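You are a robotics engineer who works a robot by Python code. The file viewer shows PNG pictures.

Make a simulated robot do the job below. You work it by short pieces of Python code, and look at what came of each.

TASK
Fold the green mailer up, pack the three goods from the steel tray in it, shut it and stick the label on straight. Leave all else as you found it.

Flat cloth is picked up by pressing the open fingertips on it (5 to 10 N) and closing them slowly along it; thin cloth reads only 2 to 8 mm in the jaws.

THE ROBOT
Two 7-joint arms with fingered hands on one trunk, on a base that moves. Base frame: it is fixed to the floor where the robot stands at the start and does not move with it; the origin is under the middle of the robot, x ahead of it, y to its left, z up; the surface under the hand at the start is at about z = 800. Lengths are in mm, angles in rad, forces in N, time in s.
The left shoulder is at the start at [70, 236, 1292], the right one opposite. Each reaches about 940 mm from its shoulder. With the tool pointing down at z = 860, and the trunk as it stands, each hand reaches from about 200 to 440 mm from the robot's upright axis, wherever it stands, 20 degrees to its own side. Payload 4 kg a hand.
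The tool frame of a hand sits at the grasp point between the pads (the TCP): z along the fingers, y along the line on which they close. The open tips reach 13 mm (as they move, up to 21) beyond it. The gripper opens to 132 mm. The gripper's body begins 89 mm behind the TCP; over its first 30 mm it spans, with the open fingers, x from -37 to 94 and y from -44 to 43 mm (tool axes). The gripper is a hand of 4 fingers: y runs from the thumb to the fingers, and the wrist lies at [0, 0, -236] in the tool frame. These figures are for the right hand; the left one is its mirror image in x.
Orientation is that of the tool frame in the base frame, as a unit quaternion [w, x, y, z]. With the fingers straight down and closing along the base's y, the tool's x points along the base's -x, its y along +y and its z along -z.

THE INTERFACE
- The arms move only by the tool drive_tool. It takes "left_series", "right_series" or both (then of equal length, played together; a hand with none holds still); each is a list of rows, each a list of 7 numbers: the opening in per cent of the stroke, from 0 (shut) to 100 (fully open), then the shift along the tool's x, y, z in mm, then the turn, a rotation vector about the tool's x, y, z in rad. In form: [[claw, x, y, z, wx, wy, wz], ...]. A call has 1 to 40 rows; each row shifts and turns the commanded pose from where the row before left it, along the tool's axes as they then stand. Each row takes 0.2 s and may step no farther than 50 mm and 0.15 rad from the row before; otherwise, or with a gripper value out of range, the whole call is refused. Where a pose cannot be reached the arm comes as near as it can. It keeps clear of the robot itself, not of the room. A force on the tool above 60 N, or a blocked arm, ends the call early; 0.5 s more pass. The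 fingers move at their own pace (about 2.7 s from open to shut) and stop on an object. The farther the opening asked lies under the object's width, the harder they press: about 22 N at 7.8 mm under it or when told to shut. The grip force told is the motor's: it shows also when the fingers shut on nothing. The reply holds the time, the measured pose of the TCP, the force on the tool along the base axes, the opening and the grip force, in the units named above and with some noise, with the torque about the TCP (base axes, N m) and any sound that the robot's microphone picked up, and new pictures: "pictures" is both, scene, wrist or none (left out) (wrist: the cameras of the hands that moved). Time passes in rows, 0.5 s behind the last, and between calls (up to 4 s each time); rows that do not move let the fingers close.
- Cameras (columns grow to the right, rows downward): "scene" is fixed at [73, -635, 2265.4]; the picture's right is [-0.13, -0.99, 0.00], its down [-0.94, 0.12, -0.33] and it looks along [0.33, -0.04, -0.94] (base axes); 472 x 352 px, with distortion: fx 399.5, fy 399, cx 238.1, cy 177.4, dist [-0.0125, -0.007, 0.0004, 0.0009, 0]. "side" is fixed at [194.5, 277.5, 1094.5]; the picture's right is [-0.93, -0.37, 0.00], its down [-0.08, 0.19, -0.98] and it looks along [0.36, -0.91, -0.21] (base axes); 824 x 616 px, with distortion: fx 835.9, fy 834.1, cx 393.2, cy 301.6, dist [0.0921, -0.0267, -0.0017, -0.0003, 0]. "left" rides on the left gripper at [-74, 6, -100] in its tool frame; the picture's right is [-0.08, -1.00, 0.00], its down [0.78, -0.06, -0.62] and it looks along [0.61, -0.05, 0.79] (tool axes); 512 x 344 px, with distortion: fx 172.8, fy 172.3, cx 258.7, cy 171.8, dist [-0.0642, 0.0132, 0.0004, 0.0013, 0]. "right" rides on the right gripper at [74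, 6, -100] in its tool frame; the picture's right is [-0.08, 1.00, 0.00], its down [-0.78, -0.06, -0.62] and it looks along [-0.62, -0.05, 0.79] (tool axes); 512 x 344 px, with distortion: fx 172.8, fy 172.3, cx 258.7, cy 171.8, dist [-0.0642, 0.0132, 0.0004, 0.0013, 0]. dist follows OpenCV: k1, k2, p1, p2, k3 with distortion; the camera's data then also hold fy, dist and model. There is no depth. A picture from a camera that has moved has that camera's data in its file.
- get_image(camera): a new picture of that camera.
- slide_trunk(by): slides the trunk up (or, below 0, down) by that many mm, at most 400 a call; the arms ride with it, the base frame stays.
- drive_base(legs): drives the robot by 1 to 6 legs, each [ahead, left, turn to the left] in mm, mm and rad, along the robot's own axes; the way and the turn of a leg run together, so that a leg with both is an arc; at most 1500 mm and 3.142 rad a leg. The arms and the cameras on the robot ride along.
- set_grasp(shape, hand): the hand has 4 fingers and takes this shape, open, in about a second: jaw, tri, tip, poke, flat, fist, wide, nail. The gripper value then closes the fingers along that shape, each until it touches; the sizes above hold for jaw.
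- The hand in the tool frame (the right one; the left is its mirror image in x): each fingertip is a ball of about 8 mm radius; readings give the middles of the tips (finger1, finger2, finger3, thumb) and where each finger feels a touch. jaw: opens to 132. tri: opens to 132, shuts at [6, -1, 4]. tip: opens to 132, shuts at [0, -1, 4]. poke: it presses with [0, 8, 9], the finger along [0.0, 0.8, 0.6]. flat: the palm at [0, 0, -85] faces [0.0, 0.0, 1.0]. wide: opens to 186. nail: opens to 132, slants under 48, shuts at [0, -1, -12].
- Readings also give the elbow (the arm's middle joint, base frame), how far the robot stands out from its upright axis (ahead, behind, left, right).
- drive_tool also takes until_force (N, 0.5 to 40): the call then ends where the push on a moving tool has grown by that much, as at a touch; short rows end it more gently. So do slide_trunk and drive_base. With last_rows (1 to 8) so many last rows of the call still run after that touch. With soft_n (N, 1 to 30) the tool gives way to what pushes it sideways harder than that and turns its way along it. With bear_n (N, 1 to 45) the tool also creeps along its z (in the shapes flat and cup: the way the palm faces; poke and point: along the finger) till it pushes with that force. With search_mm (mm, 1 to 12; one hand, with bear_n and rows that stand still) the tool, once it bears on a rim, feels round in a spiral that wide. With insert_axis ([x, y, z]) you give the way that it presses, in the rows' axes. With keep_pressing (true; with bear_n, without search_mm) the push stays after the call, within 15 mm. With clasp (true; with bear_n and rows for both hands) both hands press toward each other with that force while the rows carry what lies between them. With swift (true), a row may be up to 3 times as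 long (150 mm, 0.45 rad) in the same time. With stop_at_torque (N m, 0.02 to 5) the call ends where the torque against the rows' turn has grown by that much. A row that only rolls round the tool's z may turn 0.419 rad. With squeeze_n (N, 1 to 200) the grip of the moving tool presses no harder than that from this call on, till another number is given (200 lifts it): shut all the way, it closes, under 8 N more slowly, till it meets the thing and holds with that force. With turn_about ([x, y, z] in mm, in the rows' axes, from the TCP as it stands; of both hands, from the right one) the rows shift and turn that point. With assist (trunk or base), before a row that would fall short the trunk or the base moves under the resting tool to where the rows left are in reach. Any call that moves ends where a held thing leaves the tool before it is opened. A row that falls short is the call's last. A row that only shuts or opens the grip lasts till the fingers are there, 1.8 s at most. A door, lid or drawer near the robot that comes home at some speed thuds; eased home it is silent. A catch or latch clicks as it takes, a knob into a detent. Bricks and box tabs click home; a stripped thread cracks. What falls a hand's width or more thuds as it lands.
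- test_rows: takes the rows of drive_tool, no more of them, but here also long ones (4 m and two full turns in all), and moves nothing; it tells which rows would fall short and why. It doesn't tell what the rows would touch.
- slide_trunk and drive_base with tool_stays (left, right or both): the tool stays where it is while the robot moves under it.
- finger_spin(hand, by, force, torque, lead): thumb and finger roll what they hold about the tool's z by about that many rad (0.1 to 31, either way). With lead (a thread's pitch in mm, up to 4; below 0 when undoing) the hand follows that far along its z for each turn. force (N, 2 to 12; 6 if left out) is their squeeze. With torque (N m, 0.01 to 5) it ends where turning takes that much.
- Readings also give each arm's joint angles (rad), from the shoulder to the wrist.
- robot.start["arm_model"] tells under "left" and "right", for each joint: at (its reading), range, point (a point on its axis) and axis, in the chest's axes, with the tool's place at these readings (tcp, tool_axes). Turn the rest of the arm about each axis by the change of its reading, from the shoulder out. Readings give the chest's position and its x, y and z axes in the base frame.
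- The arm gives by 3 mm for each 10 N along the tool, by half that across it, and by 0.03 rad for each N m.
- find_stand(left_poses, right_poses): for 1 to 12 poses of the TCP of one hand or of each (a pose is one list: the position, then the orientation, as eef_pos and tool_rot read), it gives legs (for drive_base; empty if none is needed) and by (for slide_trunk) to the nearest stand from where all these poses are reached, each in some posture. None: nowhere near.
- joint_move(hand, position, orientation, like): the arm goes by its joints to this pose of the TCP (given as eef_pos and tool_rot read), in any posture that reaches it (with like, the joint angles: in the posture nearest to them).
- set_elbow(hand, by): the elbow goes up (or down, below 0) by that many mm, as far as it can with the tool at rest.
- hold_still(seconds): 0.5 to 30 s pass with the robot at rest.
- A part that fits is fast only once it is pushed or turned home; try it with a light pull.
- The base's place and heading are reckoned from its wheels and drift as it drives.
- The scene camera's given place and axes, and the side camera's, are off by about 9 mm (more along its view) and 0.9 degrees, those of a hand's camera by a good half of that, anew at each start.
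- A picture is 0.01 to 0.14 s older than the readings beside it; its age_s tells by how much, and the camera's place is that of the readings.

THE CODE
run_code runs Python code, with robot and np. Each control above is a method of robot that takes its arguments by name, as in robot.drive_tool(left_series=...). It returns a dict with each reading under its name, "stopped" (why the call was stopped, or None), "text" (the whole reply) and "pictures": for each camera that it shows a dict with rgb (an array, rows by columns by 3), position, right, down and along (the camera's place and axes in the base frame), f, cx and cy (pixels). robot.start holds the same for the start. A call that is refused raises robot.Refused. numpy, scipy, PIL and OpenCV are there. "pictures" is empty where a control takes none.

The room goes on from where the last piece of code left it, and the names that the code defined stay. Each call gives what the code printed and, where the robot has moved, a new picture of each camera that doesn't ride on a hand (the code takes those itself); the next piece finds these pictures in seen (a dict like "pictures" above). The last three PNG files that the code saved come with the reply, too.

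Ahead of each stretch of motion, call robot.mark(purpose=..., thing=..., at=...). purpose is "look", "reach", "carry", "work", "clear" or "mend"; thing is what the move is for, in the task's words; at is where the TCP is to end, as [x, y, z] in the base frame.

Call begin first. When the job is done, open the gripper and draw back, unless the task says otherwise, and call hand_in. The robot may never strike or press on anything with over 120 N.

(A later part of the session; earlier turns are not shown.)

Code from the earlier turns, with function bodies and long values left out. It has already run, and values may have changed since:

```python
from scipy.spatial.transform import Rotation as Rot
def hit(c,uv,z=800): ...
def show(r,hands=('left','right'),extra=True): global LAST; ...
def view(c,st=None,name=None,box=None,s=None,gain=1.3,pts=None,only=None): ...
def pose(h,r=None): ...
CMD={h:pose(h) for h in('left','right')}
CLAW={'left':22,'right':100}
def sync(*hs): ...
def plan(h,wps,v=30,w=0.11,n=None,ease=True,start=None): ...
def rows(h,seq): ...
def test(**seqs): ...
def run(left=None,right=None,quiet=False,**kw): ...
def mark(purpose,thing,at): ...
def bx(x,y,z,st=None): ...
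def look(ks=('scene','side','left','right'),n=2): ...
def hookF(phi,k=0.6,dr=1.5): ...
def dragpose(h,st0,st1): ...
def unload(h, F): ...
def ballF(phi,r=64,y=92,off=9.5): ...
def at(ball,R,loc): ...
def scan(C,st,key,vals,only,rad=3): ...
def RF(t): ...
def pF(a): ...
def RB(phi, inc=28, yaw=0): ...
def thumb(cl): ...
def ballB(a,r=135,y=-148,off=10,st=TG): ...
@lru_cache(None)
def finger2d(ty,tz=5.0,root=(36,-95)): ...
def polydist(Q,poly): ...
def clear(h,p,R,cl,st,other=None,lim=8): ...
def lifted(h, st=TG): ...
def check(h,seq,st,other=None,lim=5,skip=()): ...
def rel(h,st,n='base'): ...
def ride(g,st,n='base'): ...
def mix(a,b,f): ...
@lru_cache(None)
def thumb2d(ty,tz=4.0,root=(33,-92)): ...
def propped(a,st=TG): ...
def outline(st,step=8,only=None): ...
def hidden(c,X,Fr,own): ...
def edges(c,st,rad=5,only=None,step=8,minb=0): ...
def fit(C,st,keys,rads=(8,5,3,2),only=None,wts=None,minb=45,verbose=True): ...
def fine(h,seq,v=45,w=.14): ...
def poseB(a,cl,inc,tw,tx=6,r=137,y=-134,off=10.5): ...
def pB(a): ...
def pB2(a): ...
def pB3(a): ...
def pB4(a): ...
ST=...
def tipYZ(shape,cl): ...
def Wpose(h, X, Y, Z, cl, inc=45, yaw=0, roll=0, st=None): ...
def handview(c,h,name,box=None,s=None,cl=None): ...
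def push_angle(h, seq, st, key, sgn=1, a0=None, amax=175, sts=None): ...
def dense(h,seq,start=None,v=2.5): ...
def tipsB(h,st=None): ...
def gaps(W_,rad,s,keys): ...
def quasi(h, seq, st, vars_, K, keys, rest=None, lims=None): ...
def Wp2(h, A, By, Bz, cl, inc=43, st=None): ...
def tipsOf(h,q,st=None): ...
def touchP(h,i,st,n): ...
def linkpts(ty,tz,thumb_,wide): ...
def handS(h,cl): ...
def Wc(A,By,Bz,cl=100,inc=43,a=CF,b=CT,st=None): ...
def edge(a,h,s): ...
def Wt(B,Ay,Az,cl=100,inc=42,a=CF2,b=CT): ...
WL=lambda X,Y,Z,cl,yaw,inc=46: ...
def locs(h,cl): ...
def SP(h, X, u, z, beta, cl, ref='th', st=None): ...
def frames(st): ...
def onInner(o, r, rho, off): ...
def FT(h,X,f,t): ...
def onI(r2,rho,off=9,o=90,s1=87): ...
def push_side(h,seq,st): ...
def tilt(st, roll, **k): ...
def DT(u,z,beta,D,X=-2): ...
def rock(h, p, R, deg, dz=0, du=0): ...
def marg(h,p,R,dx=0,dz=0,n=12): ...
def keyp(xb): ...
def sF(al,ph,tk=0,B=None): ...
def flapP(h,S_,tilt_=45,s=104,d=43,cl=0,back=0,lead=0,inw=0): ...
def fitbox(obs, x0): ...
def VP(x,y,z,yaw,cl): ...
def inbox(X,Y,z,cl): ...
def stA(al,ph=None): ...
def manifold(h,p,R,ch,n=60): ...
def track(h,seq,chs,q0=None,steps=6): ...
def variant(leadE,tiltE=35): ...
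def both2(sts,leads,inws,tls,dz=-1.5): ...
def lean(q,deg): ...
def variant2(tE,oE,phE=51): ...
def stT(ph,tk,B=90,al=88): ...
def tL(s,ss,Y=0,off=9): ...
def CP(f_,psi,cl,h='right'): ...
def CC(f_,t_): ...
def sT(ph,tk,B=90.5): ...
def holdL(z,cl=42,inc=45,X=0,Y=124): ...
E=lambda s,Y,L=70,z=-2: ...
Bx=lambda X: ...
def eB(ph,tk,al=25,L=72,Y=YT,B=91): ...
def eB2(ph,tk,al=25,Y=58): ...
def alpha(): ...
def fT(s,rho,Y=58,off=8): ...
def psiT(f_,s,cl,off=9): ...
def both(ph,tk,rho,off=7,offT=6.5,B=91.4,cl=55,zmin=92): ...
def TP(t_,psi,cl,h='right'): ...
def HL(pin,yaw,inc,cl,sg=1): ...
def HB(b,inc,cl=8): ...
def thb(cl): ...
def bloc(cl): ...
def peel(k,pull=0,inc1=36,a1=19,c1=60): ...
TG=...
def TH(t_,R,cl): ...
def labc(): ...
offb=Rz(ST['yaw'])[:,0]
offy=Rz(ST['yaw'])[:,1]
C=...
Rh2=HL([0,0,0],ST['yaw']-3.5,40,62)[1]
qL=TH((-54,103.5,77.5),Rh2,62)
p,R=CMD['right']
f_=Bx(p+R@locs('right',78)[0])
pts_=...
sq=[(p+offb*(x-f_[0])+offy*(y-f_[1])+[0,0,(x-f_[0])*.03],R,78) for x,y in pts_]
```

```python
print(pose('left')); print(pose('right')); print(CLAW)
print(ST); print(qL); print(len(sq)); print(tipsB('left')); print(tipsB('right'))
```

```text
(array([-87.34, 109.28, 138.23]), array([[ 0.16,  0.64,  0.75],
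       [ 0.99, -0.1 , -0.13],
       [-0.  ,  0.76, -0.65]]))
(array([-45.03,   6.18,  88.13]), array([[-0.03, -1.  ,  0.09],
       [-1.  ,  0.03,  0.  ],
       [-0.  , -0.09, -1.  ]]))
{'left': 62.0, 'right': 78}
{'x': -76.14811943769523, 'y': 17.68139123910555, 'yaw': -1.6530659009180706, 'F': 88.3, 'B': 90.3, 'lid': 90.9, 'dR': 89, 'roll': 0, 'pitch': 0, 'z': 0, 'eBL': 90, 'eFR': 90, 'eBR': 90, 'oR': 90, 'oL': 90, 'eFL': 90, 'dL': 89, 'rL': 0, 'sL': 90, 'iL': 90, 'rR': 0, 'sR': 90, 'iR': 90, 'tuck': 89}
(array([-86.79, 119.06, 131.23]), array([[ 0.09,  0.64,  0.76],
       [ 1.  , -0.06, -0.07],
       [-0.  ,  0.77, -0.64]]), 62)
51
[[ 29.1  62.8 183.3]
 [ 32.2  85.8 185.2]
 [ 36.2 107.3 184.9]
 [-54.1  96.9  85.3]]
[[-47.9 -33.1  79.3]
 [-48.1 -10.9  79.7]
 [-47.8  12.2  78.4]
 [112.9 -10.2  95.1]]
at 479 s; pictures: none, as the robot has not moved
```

```python
c=look(n=3)
view(c['side'],None,'a.png')
view(c['right'],None,'b.png')
view(c['left'],None,'c.png')
for i in range(0,51,2):
    p_,R_,cl=sq[i]; print(i,Bx(p_+R_@np.array([0,56,9])).round(0) if True else '',cl)
print(np.array([Bx(p) for p in TG]).round(1))
```

```text
0 [-28.  -9.  74.] 78
2 [-37.  -6.  74.] 78
4 [-35.  -9.  74.] 78
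6 [-33. -19.  74.] 78
8 [-33. -29.  74.] 78
10 [-30. -32.  74.] 78
12 [-17. -31.  74.] 78
14 [ -4. -31.  74.] 78
16 [  9. -31.  75.] 78
18 [ 22. -31.  75.] 78
20 [ 35. -31.  76.] 78
22 [ 48. -31.  76.] 78
24 [ 61. -31.  76.] 78
26 [ 74. -31.  77.] 78
28 [ 81. -29.  77.] 78
30 [ 78. -18.  77.] 78
32 [78. -6. 77.] 78
34 [73. -4. 77.] 78
36 [61. -5. 76.] 78
38 [48. -5. 76.] 78
40 [35. -5. 76.] 78
42 [22. -5. 75.] 78
44 [ 9. -5. 75.] 78
46 [-4. -5. 74.] 78
48 [-17.  -5.  74.] 78
50 [-30.  -5.  74.] 78
[[ 58.   21.3  76.5]
 [ 58.  -55.3  76.5]
 [-58.  -55.3  74. ]
 [-58.   21.3  74. ]]
at 479 s; pictures: a.png, b.png, c.png
```

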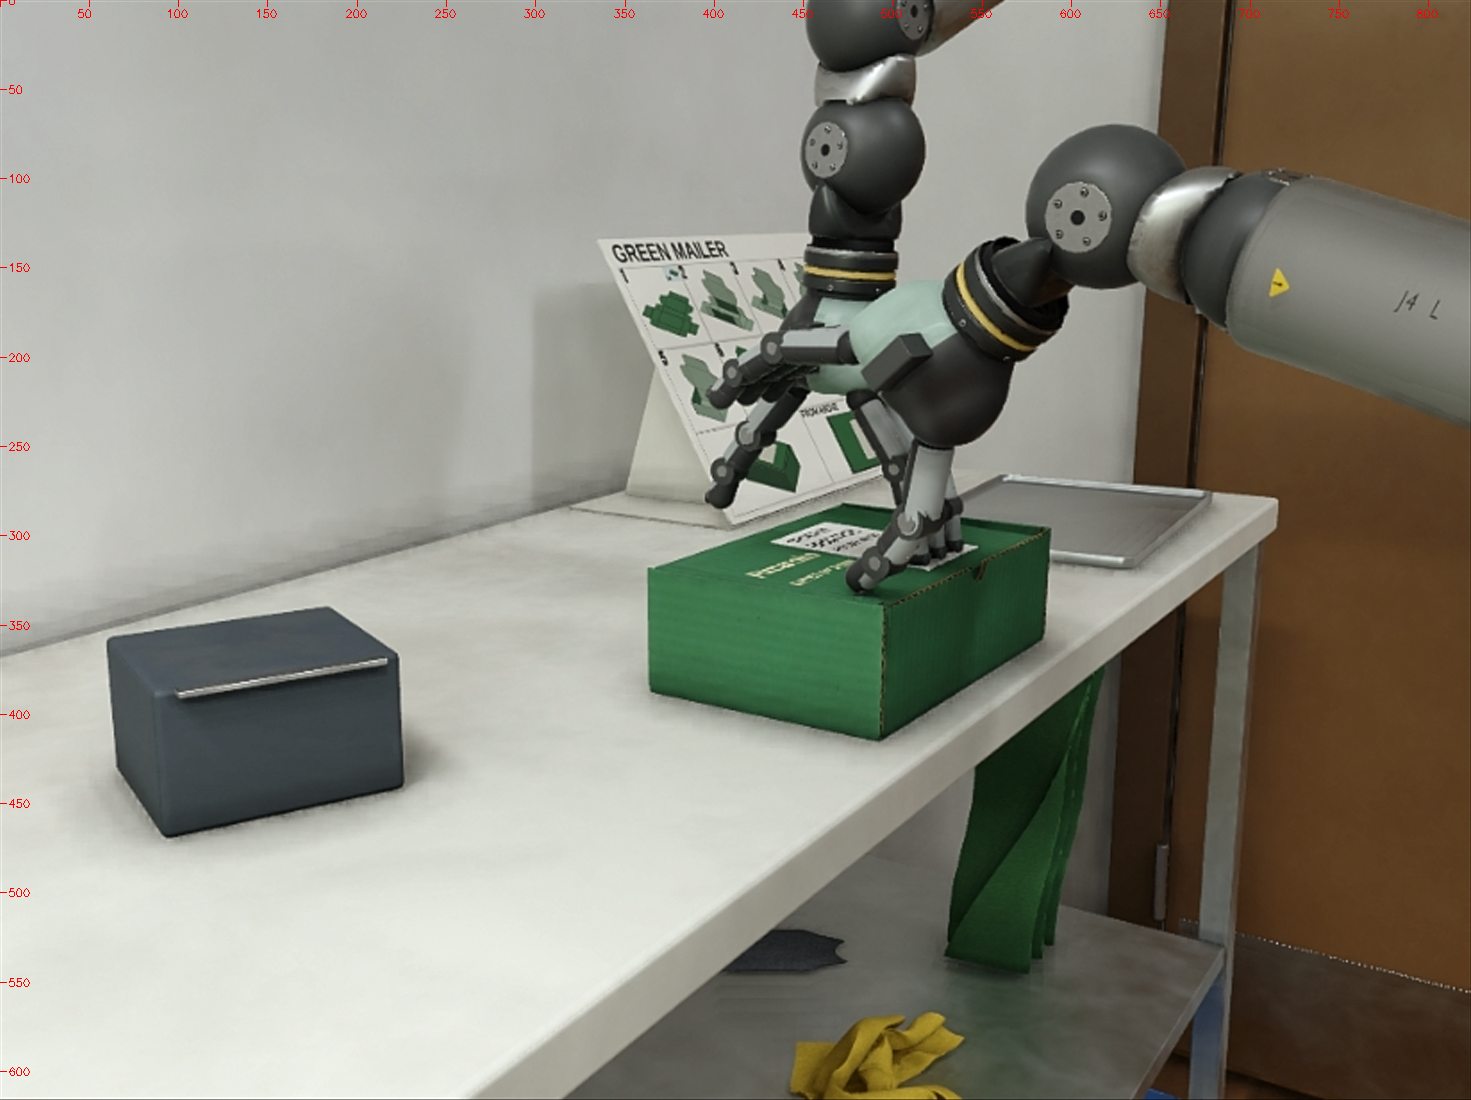

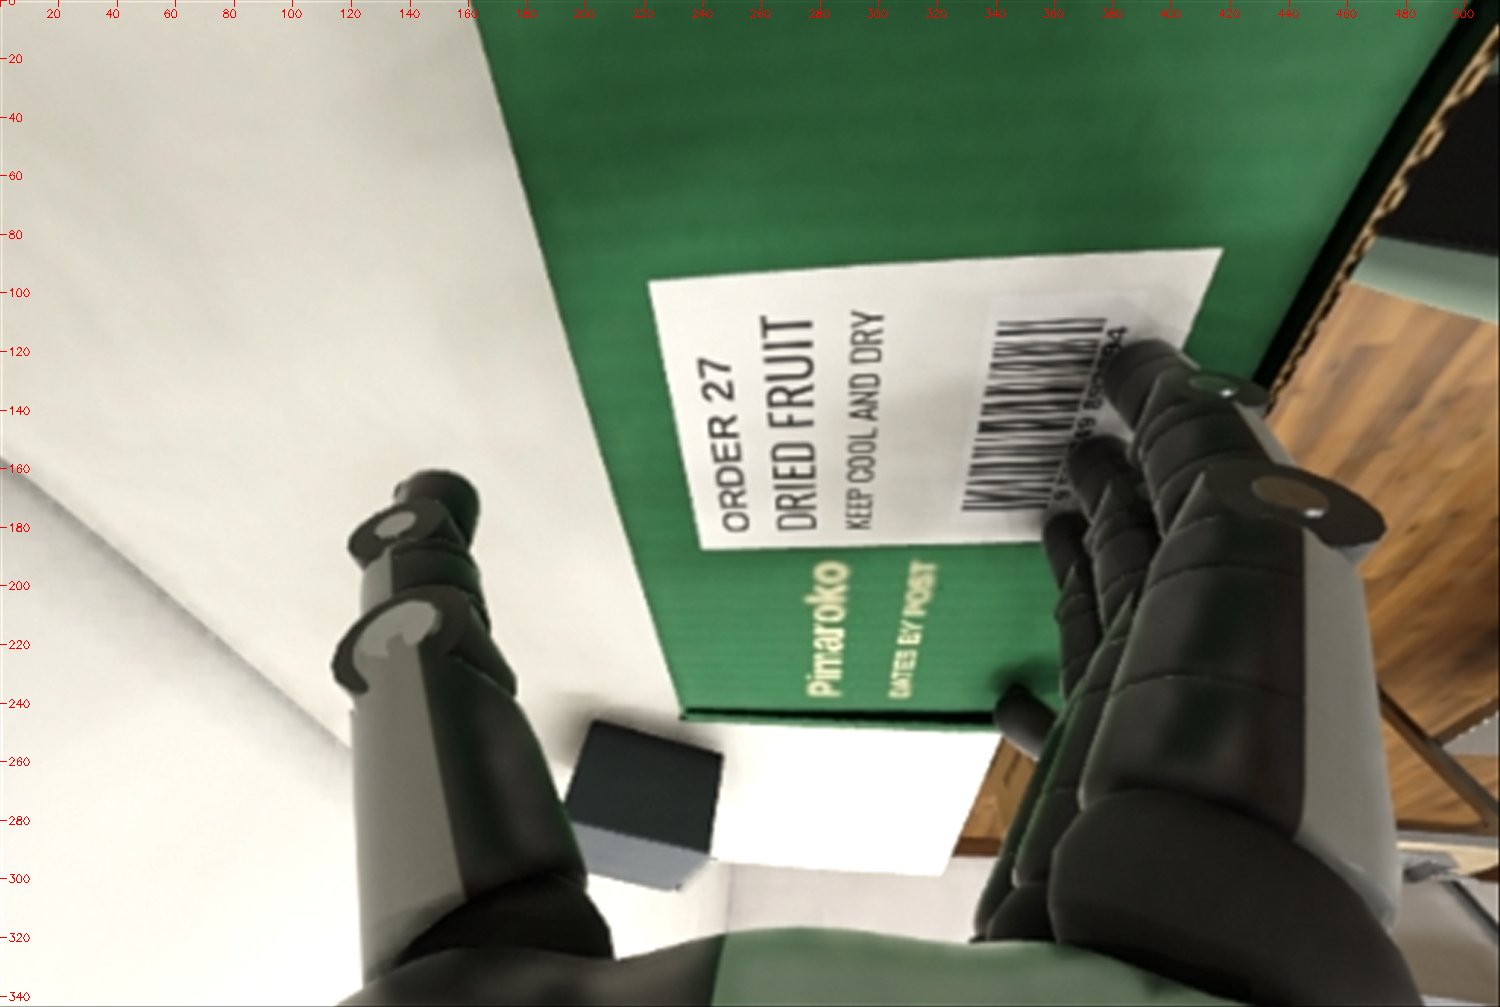

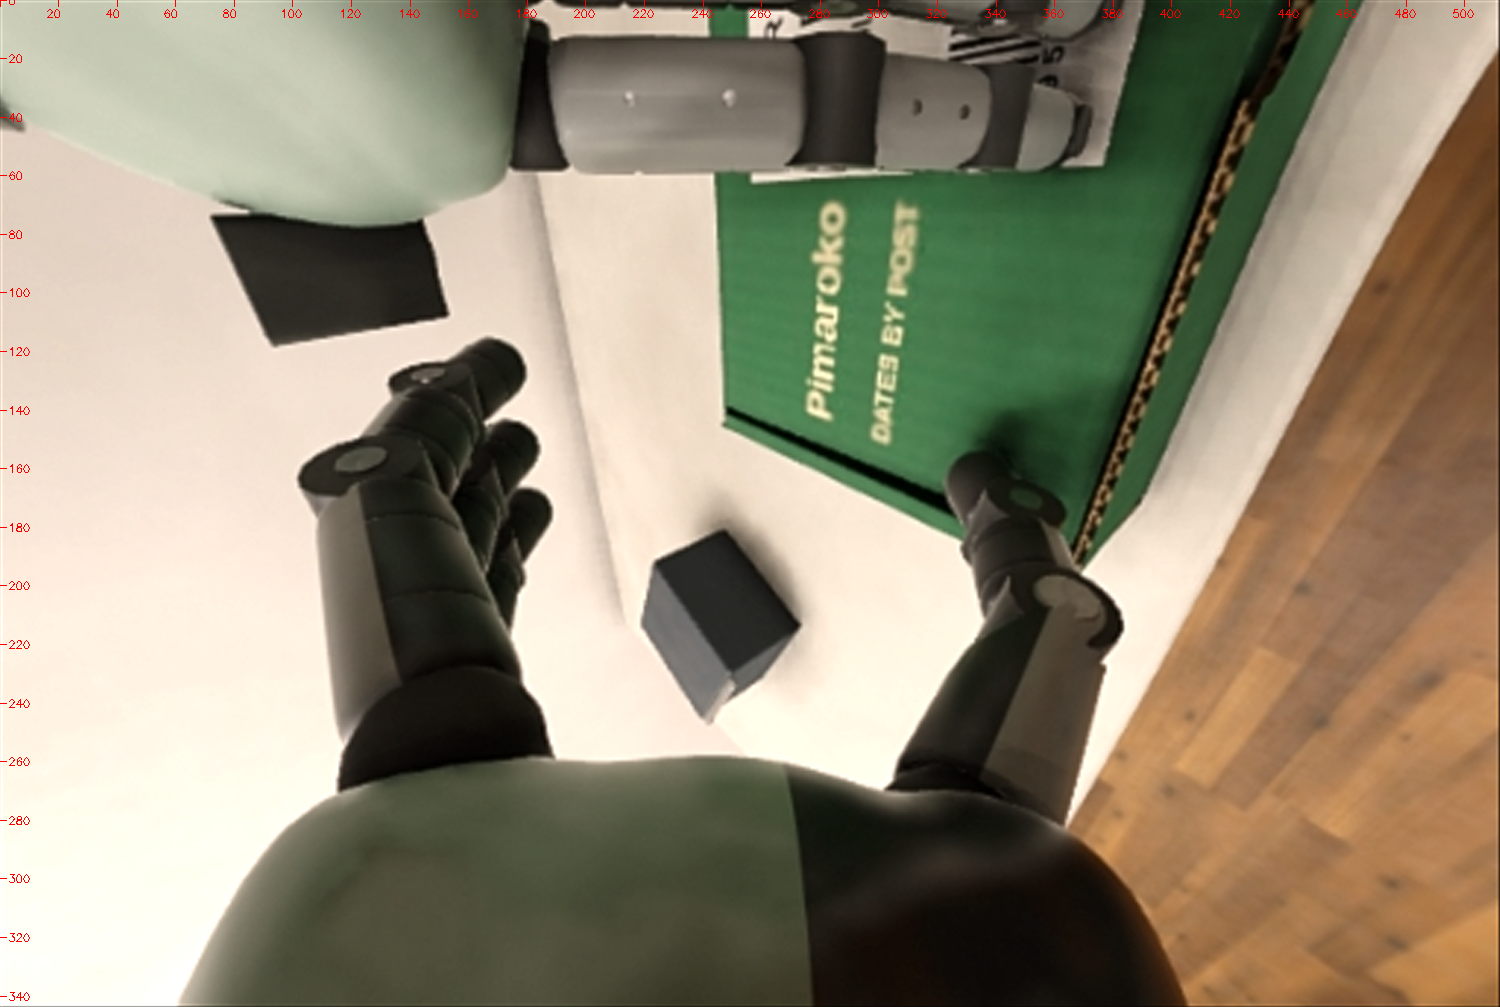

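```python
mark('work','label',qL[0])
run(left=plan('left',[qL],v=3,w=.03))
print(tipsB('left'))
mark('work','label',sq[-1][0])
r=run(right=sq,bear_n=12)
print(tipsB('right')); print(tipsB('left'))
c=look(n=2)
view(c['side'],None,'a.png',box=(330,230,640,430))
view(c['right'],None,'b.png')
view(c['left'],None,'c.png')
```

```text
t 480.4 stopped: None
left B [-87.6 116.4 137.9] z [ 0.76 -0.07 -0.64] y [ 0.64 -0.04  0.77] F [ 0.5 -6.2 15.9] open 115.9 grip 0.0 q [-0.22, 0.232, -0.689, 2.199, 0.815, -0.956, -0.239]
  > left_touch: [-, -, -, [5.1, -74.2, 12.0]]
  > right_touch: [[22.8, 81.9, 7.9], [0.5, 82.7, 7.9], [-22.9, 80.4, 7.8], -]
   err left [-0.8 -2.7  6.7] 0.019
[[ 30.5  74.  183.6]
 [ 31.8  97.2 185.2]
 [ 34.  119.  184.7]
 [-54.5  99.8  85.3]]
t 491.6 stopped: None
right B [-50.6  11.5  88.5] z [ 0.09  0.01 -1.  ] y [-0.99  0.03 -0.09] F [ 6.4  0.3 14.4] open 143.3 grip 0.0 q [1.496, 0.131, -1.97, 1.48, -1.133, -0.127, -0.173]
  > left_touch: [-, -, -, [4.3, -74.3, 11.7]]
  > right_touch: [[23.1, 81.1, 7.5], [-0.5, 81.8, 7.8], [-23.4, 80.0, 8.0], -]
   err right [ 1.1 -0.5  0.6] 0.006
[[-54.1 -28.5  79.2]
 [-53.7  -5.1  79.3]
 [-53.5  17.7  79. ]
 [107.2  -5.4  95.3]]
[[ 30.7  75.5 183.5]
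 [ 32.   98.7 185.1]
 [ 34.3 120.5 184.6]
 [-54.4 101.1  84.3]]
at 492 s; pictures: scene, side, a.png, b.png, c.png
```

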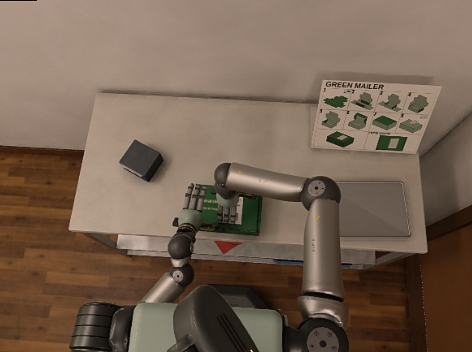

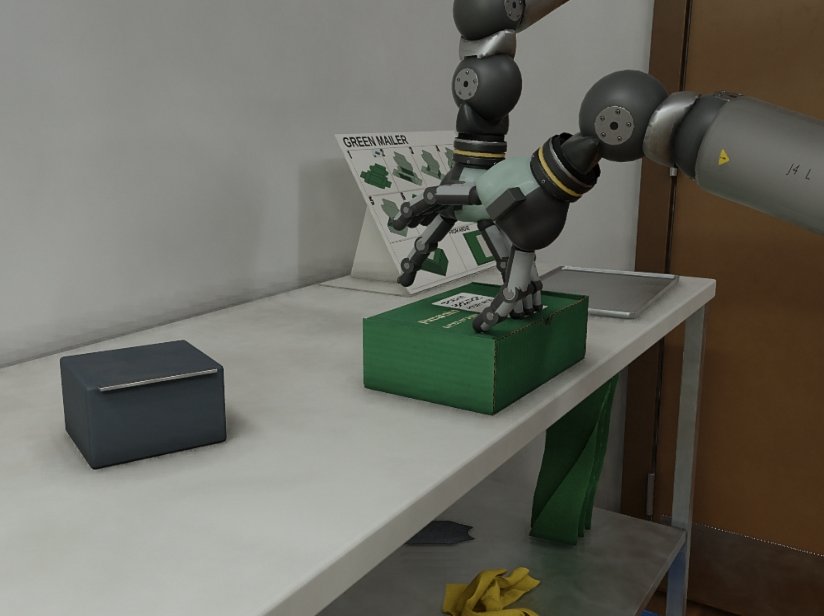

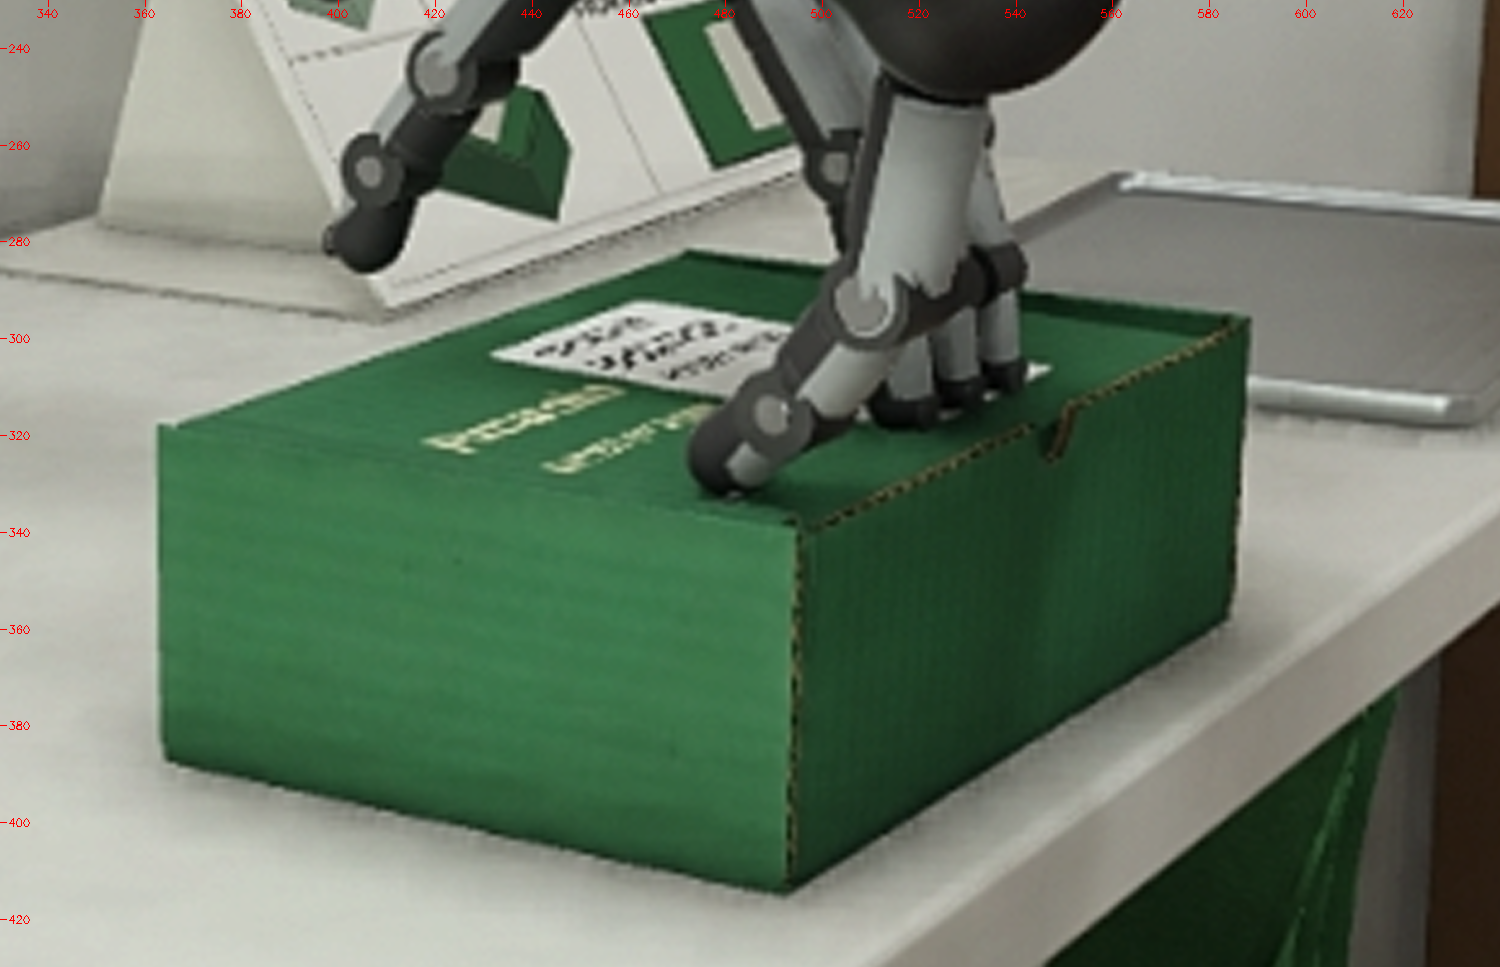

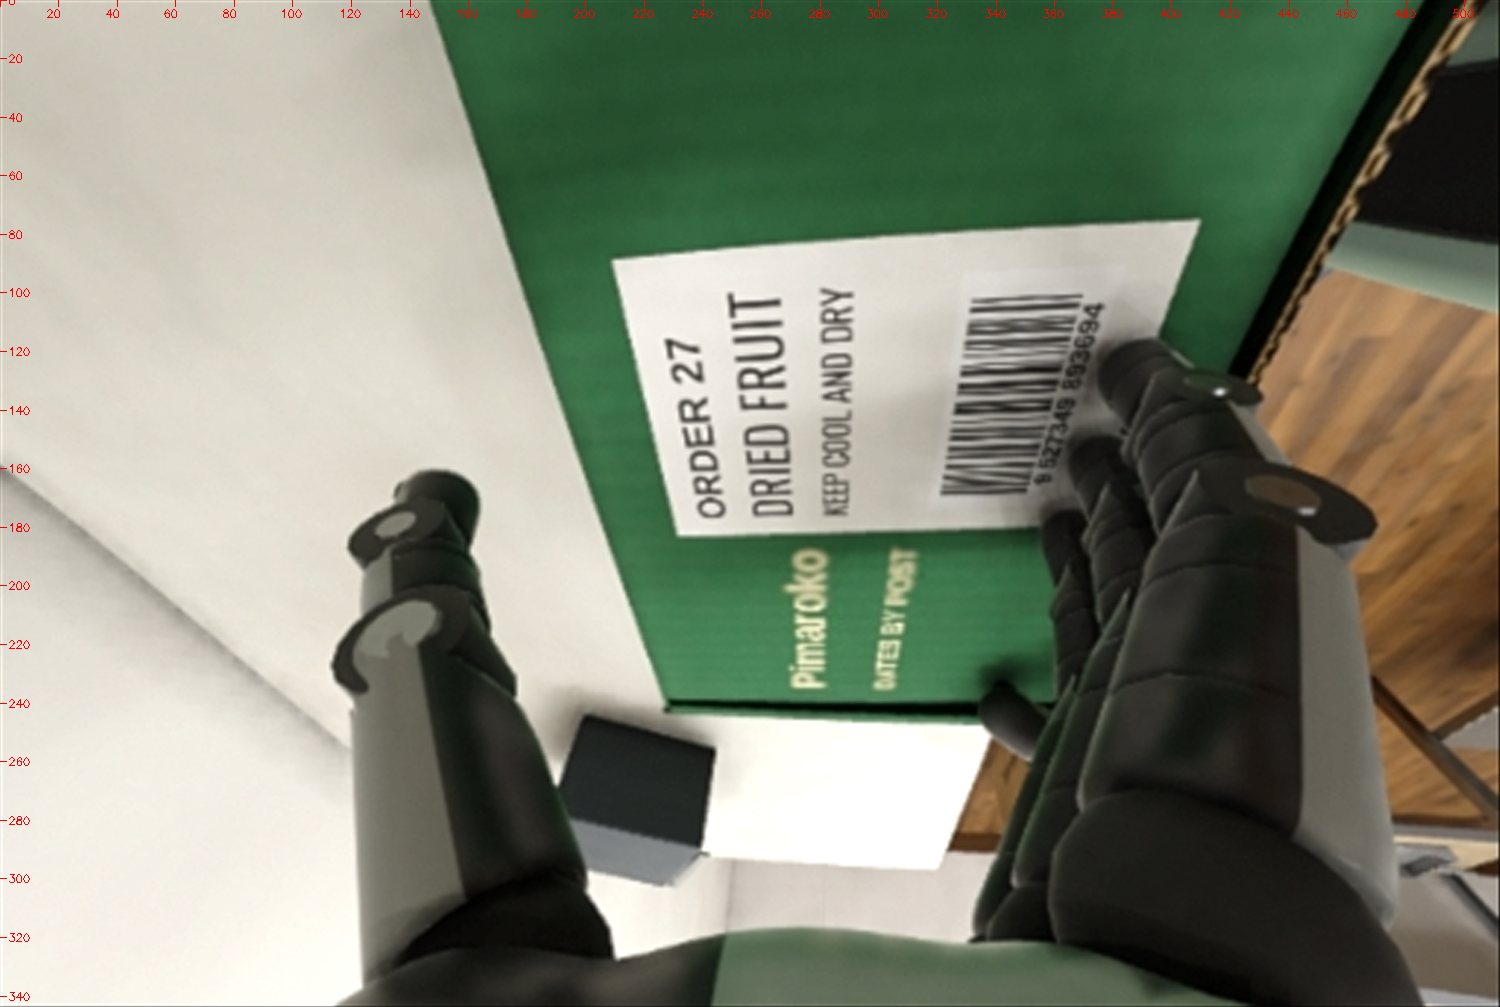

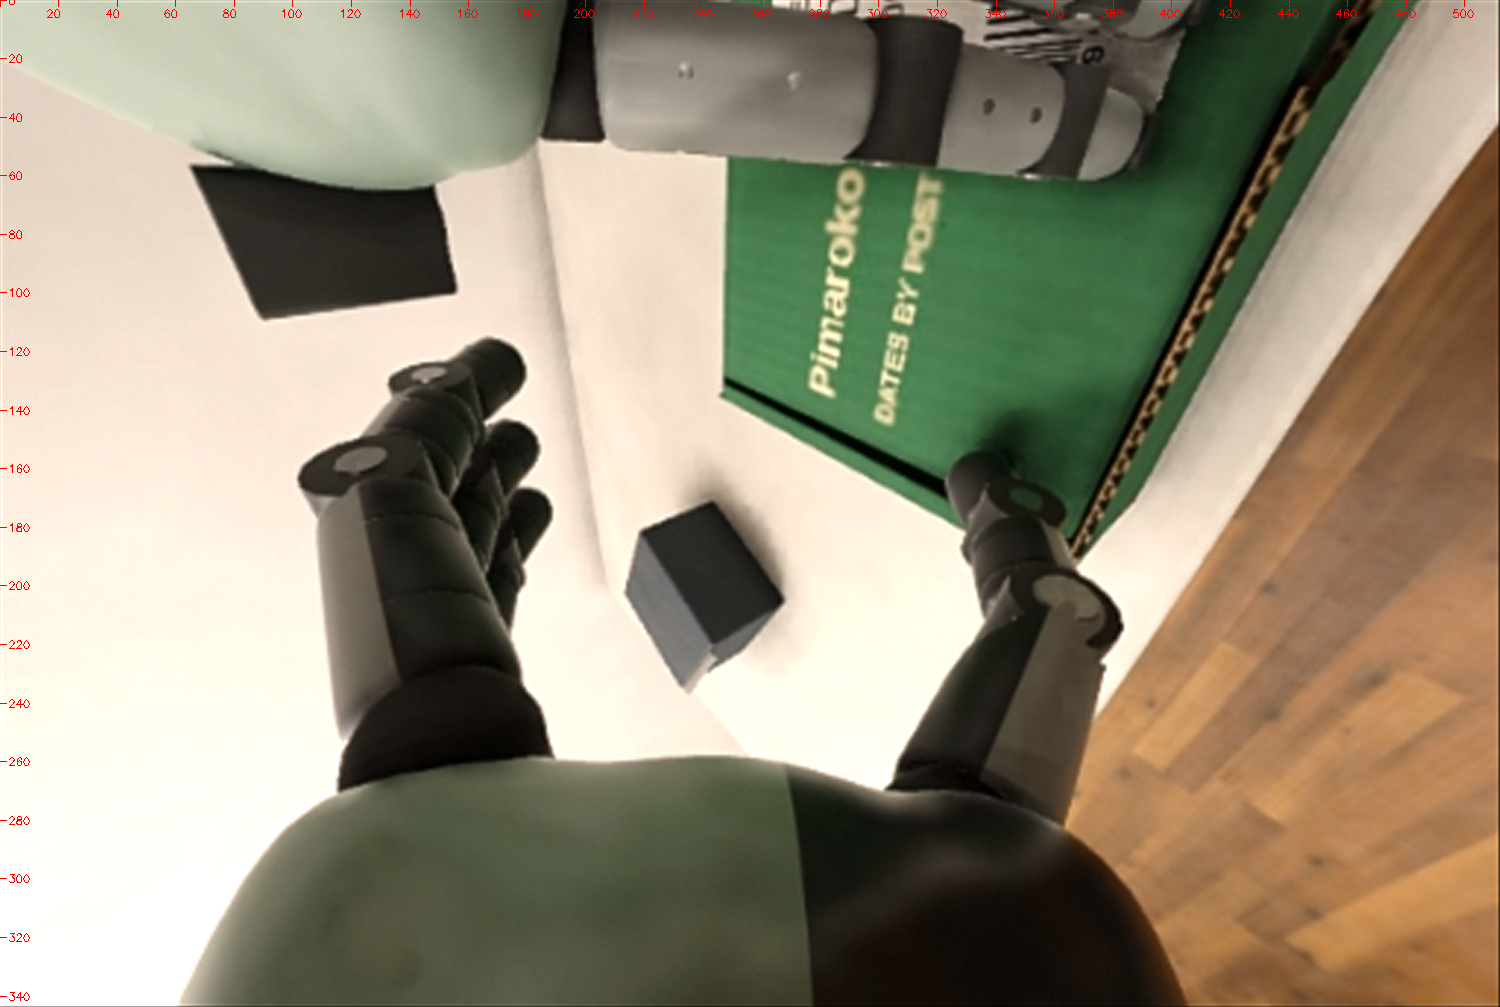

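```python
sync('left'); sync('right')
pl,Rl=pose('left'); pr,Rr=pose('right')
Rz_=lambda d:Rot.from_euler('z',d,degrees=True).as_matrix()
wl=[(pl+[0,1,18],Rl,62,6),(pl+[-3,22,55],Rl,75,16),(pl+[-25,110,130],Rl,100,26)]
wr=[(pr+[0,0,18],Rr,78,6),(pr+[0,-10,55],Rr,85,16),(pr+[-10,-70,120],Rr,100,22)]
sl_=plan('left',wl,n=12); sr_=plan('right',wr,n=12)
test(left=sl_,right=sr_)
check('left',sl_,ST,sr_,lim=30); check('right',sr_,ST,sl_,lim=30)
wr2=[(pr+[-20,-200,150],Rr,100,30)]
sr2=plan('right',wr+wr2,n=16); sl2=plan('left',wl,n=16)
test(left=sl2,right=sr2)
print(robot.start.get('text','')[:900])
```

```text
12 rows: left hand would fall short: row 11, 12 (row 11: joint 4, 5 at its end (1 is at the shoulder); short by 21.0 mm and 0.0 rad; the last pose is in reach with the trunk moved by 50.0 mm; with assist the robot looks for a place from which the rows are in reach)
left clearances {'thtip-lid': (3.1, 0), 'thtip-dL': (5.9, 0), 'thd-lid': (6.5, 0), 'thtip-sL': (7.4, 0), 'thtip-iL': (7.4, 0), 'thd-dL': (8.6, 0), 'thd-sL': (9.3, 0), 'thd-iL': (9.3, 0), 'thtip-eFL': (12.2, 0), 'thtip-oL': (13.4, 0), 'thd-eFL': (14.0, 0), 'thd-tuck': (14.2, 0), 'thd-F': (14.5, 0), 'thd-oL': (14.8, 0)}
right clearances {'f1tip-lid': (-1.2, 0), 'f2tip-lid': (-1.0, 0), 'f3tip-lid': (-0.8, 0), 'f1d-lid': (3.2, 0), 'f2d-lid': (3.4, 0), 'f3d-lid': (3.6, 0), 'f1tip-tuck': (13.9, 0), 'f2tip-tuck': (14.1, 0), 'f3tip-tuck': (14.2, 0), 'f1d-tuck': (15.4, 0), 'f2d-tuck': (15.6, 0), 'f3d-tuck': (15.7, 0), 'f1tip-F': (17.8, 0), 'box-HAND': (17.8, 0)}
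16 rows: left hand would fall short: row 14, 15, 16 (row 14: joint 4, 5 at its end (1 is at the shoulder); short by 9.0 mm and 0.0 rad; the last pose is in reach with the trunk moved by 50.0 mm; with assist the robot looks for a place from which the rows are in reach)
time_s: 0.0
left_eef_pos: [476.4, -89.9, 1000.5]
left_tool_rot: [-0.001, 0.0, 1.0, 0.0]
left_wrist_force: [1.4, -1.2, -0.8]
left_ft_torque: [0.0, 0.01, 0.01]
left_opening: 131.6
left_grip_force: 0.1
left_shape: jaw
left_fingertips: [[-23.7, 73.6, 5.2], [-0.1, 74.2, 5.0], [22.9, 74.3, 4.7], [0.2, -76.0, 4.2]]
left_joint angles: [1.85, -0.061, -1.847, 1.527, -1.288, 0.29, -1.552]
left_elbow: [404.4, 185.0, 1378.4]
right_eef_pos: [371.8, -541.0, 920.0]
right_tool_rot: [-0.002, 0.0, 1.0, 0.0]
right_wrist_force: [0.0, 0.9, 0.1]
right_ft_torque: [0.02, 0.02, 0.03]
right_opening: 131.9
right_grip_force: 0.2
right_shape: jaw
right_fingertips: [[23.2, 74.2, 4.7], [-0.3, 73.6, 4.9], [-22.4, 74.5, 5.4], [0.0, -75.3, 4.5]]
right_joint angles: [-0.37, 1.506, 0.253, 1.833, -1.47, -0.093, 0.237]
right_elbow: [90.2, -582.1, 1267.4]
trunk travel left (down, up): [-771.0, 169.0]
robot x, y, heading: [2.2,
at 492 s; pictures: scene, side
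```

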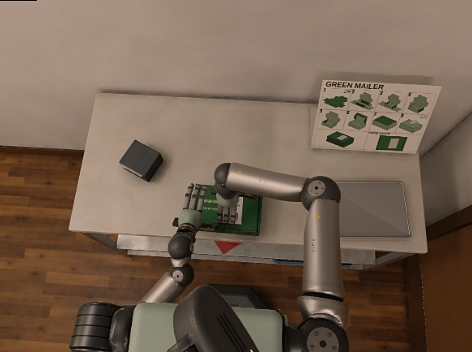

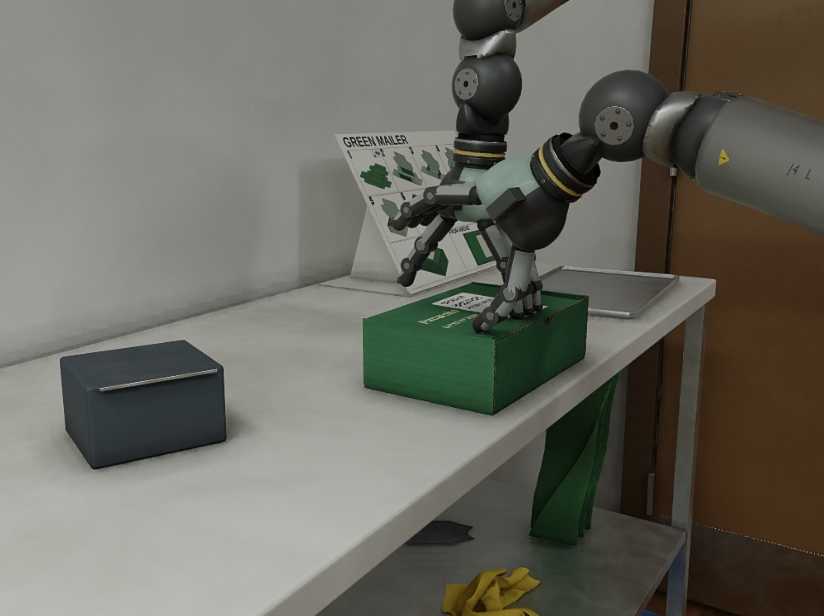

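```python
Ry_=lambda d:Rot.from_euler('y',d,degrees=True).as_matrix()
for dp,pit in (([15,120,100],15),([25,130,105],22),([10,120,90],10)):
    R1=Ry_(pit)@Rl
    wl=[(pl+[0,1,18],Rl,62,6),(pl+[3,22,50],Ry_(pit*.2)@Rl,75,16),(pl+dp,R1,100,26)]
    sl_=plan('left',wl,n=14); print(dp,pit,R1[:,2].round(2))
    sr_=plan('right',[(pr+[0,0,18],Rr,78,6),(pr+[0,-12,55],Rr,85,16),(pr+[-10,-130,135],Rr,100,26)],n=14)
    test(left=sl_,right=sr_)
    o=check('left',sl_[4:],ST,sr_[4:],lim=60)
```

```text
[15, 120, 100] 15 [ 0.57 -0.07 -0.82]
14 rows: every row is in reach
left clearances {'f1d-HAND': (19.5, 0), 'thtip-lid': (19.9, 0), 'thtip-sL': (20.0, 0), 'thtip-iL': (20.0, 0), 'f1m-HAND': (20.5, 0), 'thtip-dL': (20.9, 0), 'thd-sL': (23.0, 0), 'thd-iL': (23.0, 0), 'thd-lid': (23.4, 0), 'thtip-oL': (23.6, 0), 'thd-dL': (24.2, 0), 'thtip-eFL': (24.5, 0), 'f1tip-HAND': (24.9, 0), 'thd-oL': (26.2, 0)}
[25, 130, 105] 22 [ 0.46 -0.07 -0.88]
14 rows: left hand would fall short: row 9, 10, 11, 12, 13, 14 (row 9: the arm would meet the robot's body; short by 17.0 mm and 0.052 rad; another posture of the arm reaches the last pose; with assist the robot looks for a place from which the rows are in reach)
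left clearances {'f1d-HAND': (20.2, 0), 'f1m-HAND': (20.7, 0), 'thtip-sL': (20.9, 0), 'thtip-iL': (20.9, 0), 'thtip-lid': (21.2, 0), 'thtip-dL': (22.0, 0), 'thd-sL': (24.0, 0), 'thd-iL': (24.0, 0), 'thtip-oL': (24.3, 0), 'thd-lid': (24.7, 0), 'f1tip-HAND': (25.1, 0), 'thtip-eFL': (25.4, 0), 'thd-dL': (25.4, 0), 'thtip-tuck': (27.1, 0)}
[10, 120, 90] 10 [ 0.64 -0.07 -0.77]
14 rows: every row is in reach
left clearances {'f1d-HAND': (19.2, 0), 'thtip-lid': (20.0, 0), 'thtip-sL': (20.1, 0), 'thtip-iL': (20.1, 0), 'f1m-HAND': (20.3, 0), 'thtip-dL': (21.0, 0), 'thd-sL': (23.0, 0), 'thd-iL': (23.0, 0), 'thd-lid': (23.3, 0), 'thtip-oL': (23.7, 0), 'thd-dL': (24.2, 0), 'thtip-eFL': (24.7, 0), 'f1tip-HAND': (25.0, 0), 'thd-oL': (26.3, 0)}
at 492 s; pictures: scene, side
```

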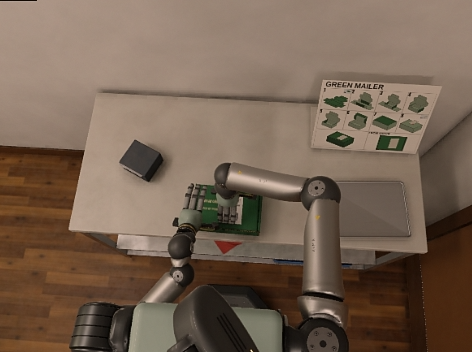

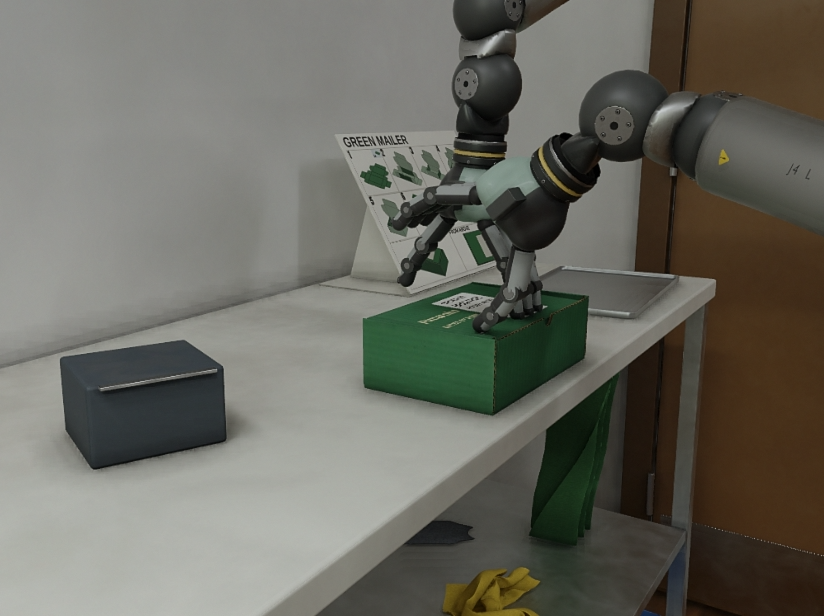

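```python
pit=10
wl=[(pl+[0,1,18],Rl,62,6),(pl+[3,22,50],Ry_(pit*.2)@Rl,75,16),(pl+[15,120,92],Ry_(pit)@Rl,100,26)]
sl_=plan('left',wl,n=14)
sr_=plan('right',[(pr+[0,0,18],Rr,78,6),(pr+[0,-12,55],Rr,85,16),(pr+[-10,-130,135],Rr,100,26)],n=14)
t_=robot.test_rows(left_series=rows('left',sl_),right_series=rows('right',sr_)); print(t_['text'])
assert 'every row' in t_['text']
mark('clear','green mailer',sr_[-1][0])
r=run(left=sl_,right=sr_)
c=look(n=3)
view(c['side'],None,'a.png',box=(330,230,640,430))
view(c['right'],None,'b.png')
view(c['scene'],None,'c.png',box=(60,60,450,290))
```

```text
every row is in reach
left fingertips at the last pose, as now bent (base frame): [[541.0, -453.0, 1066.0], [548.0, -431.0, 1067.0], [554.0, -409.0, 1066.0], [449.0, -405.0, 982.0]]
right fingertips at the last pose, as now bent (base frame): [[353.0, -772.0, 1010.0], [358.0, -750.0, 1010.0], [363.0, -728.0, 1010.0], [515.0, -785.0, 1031.0]]
t 495.1 stopped: None
left B [-72.4 235.8 222.2] z [ 0.64 -0.07 -0.77] y [ 0.77 -0.06  0.64] F [-0.2 -0.6 -0.2] open 176.4 grip 0.0 q [0.019, 0.37, -0.463, 2.382, 1.196, -1.606, -0.677]
right B [ -66.5 -117.   218.6] z [ 0.12 -0.   -0.99] y [-0.99  0.03 -0.12] F [0.6 0.2 0.3] open 185.9 grip 0.0 q [1.799, 0.538, -1.943, 1.951, -1.244, -0.026, -0.141]
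   err left [ 0.1 -2.3 -7.8] 0.016
   err right [-5.8  1.4 -4.9] 0.027
at 495 s; pictures: scene, side, a.png, b.png, c.png
```

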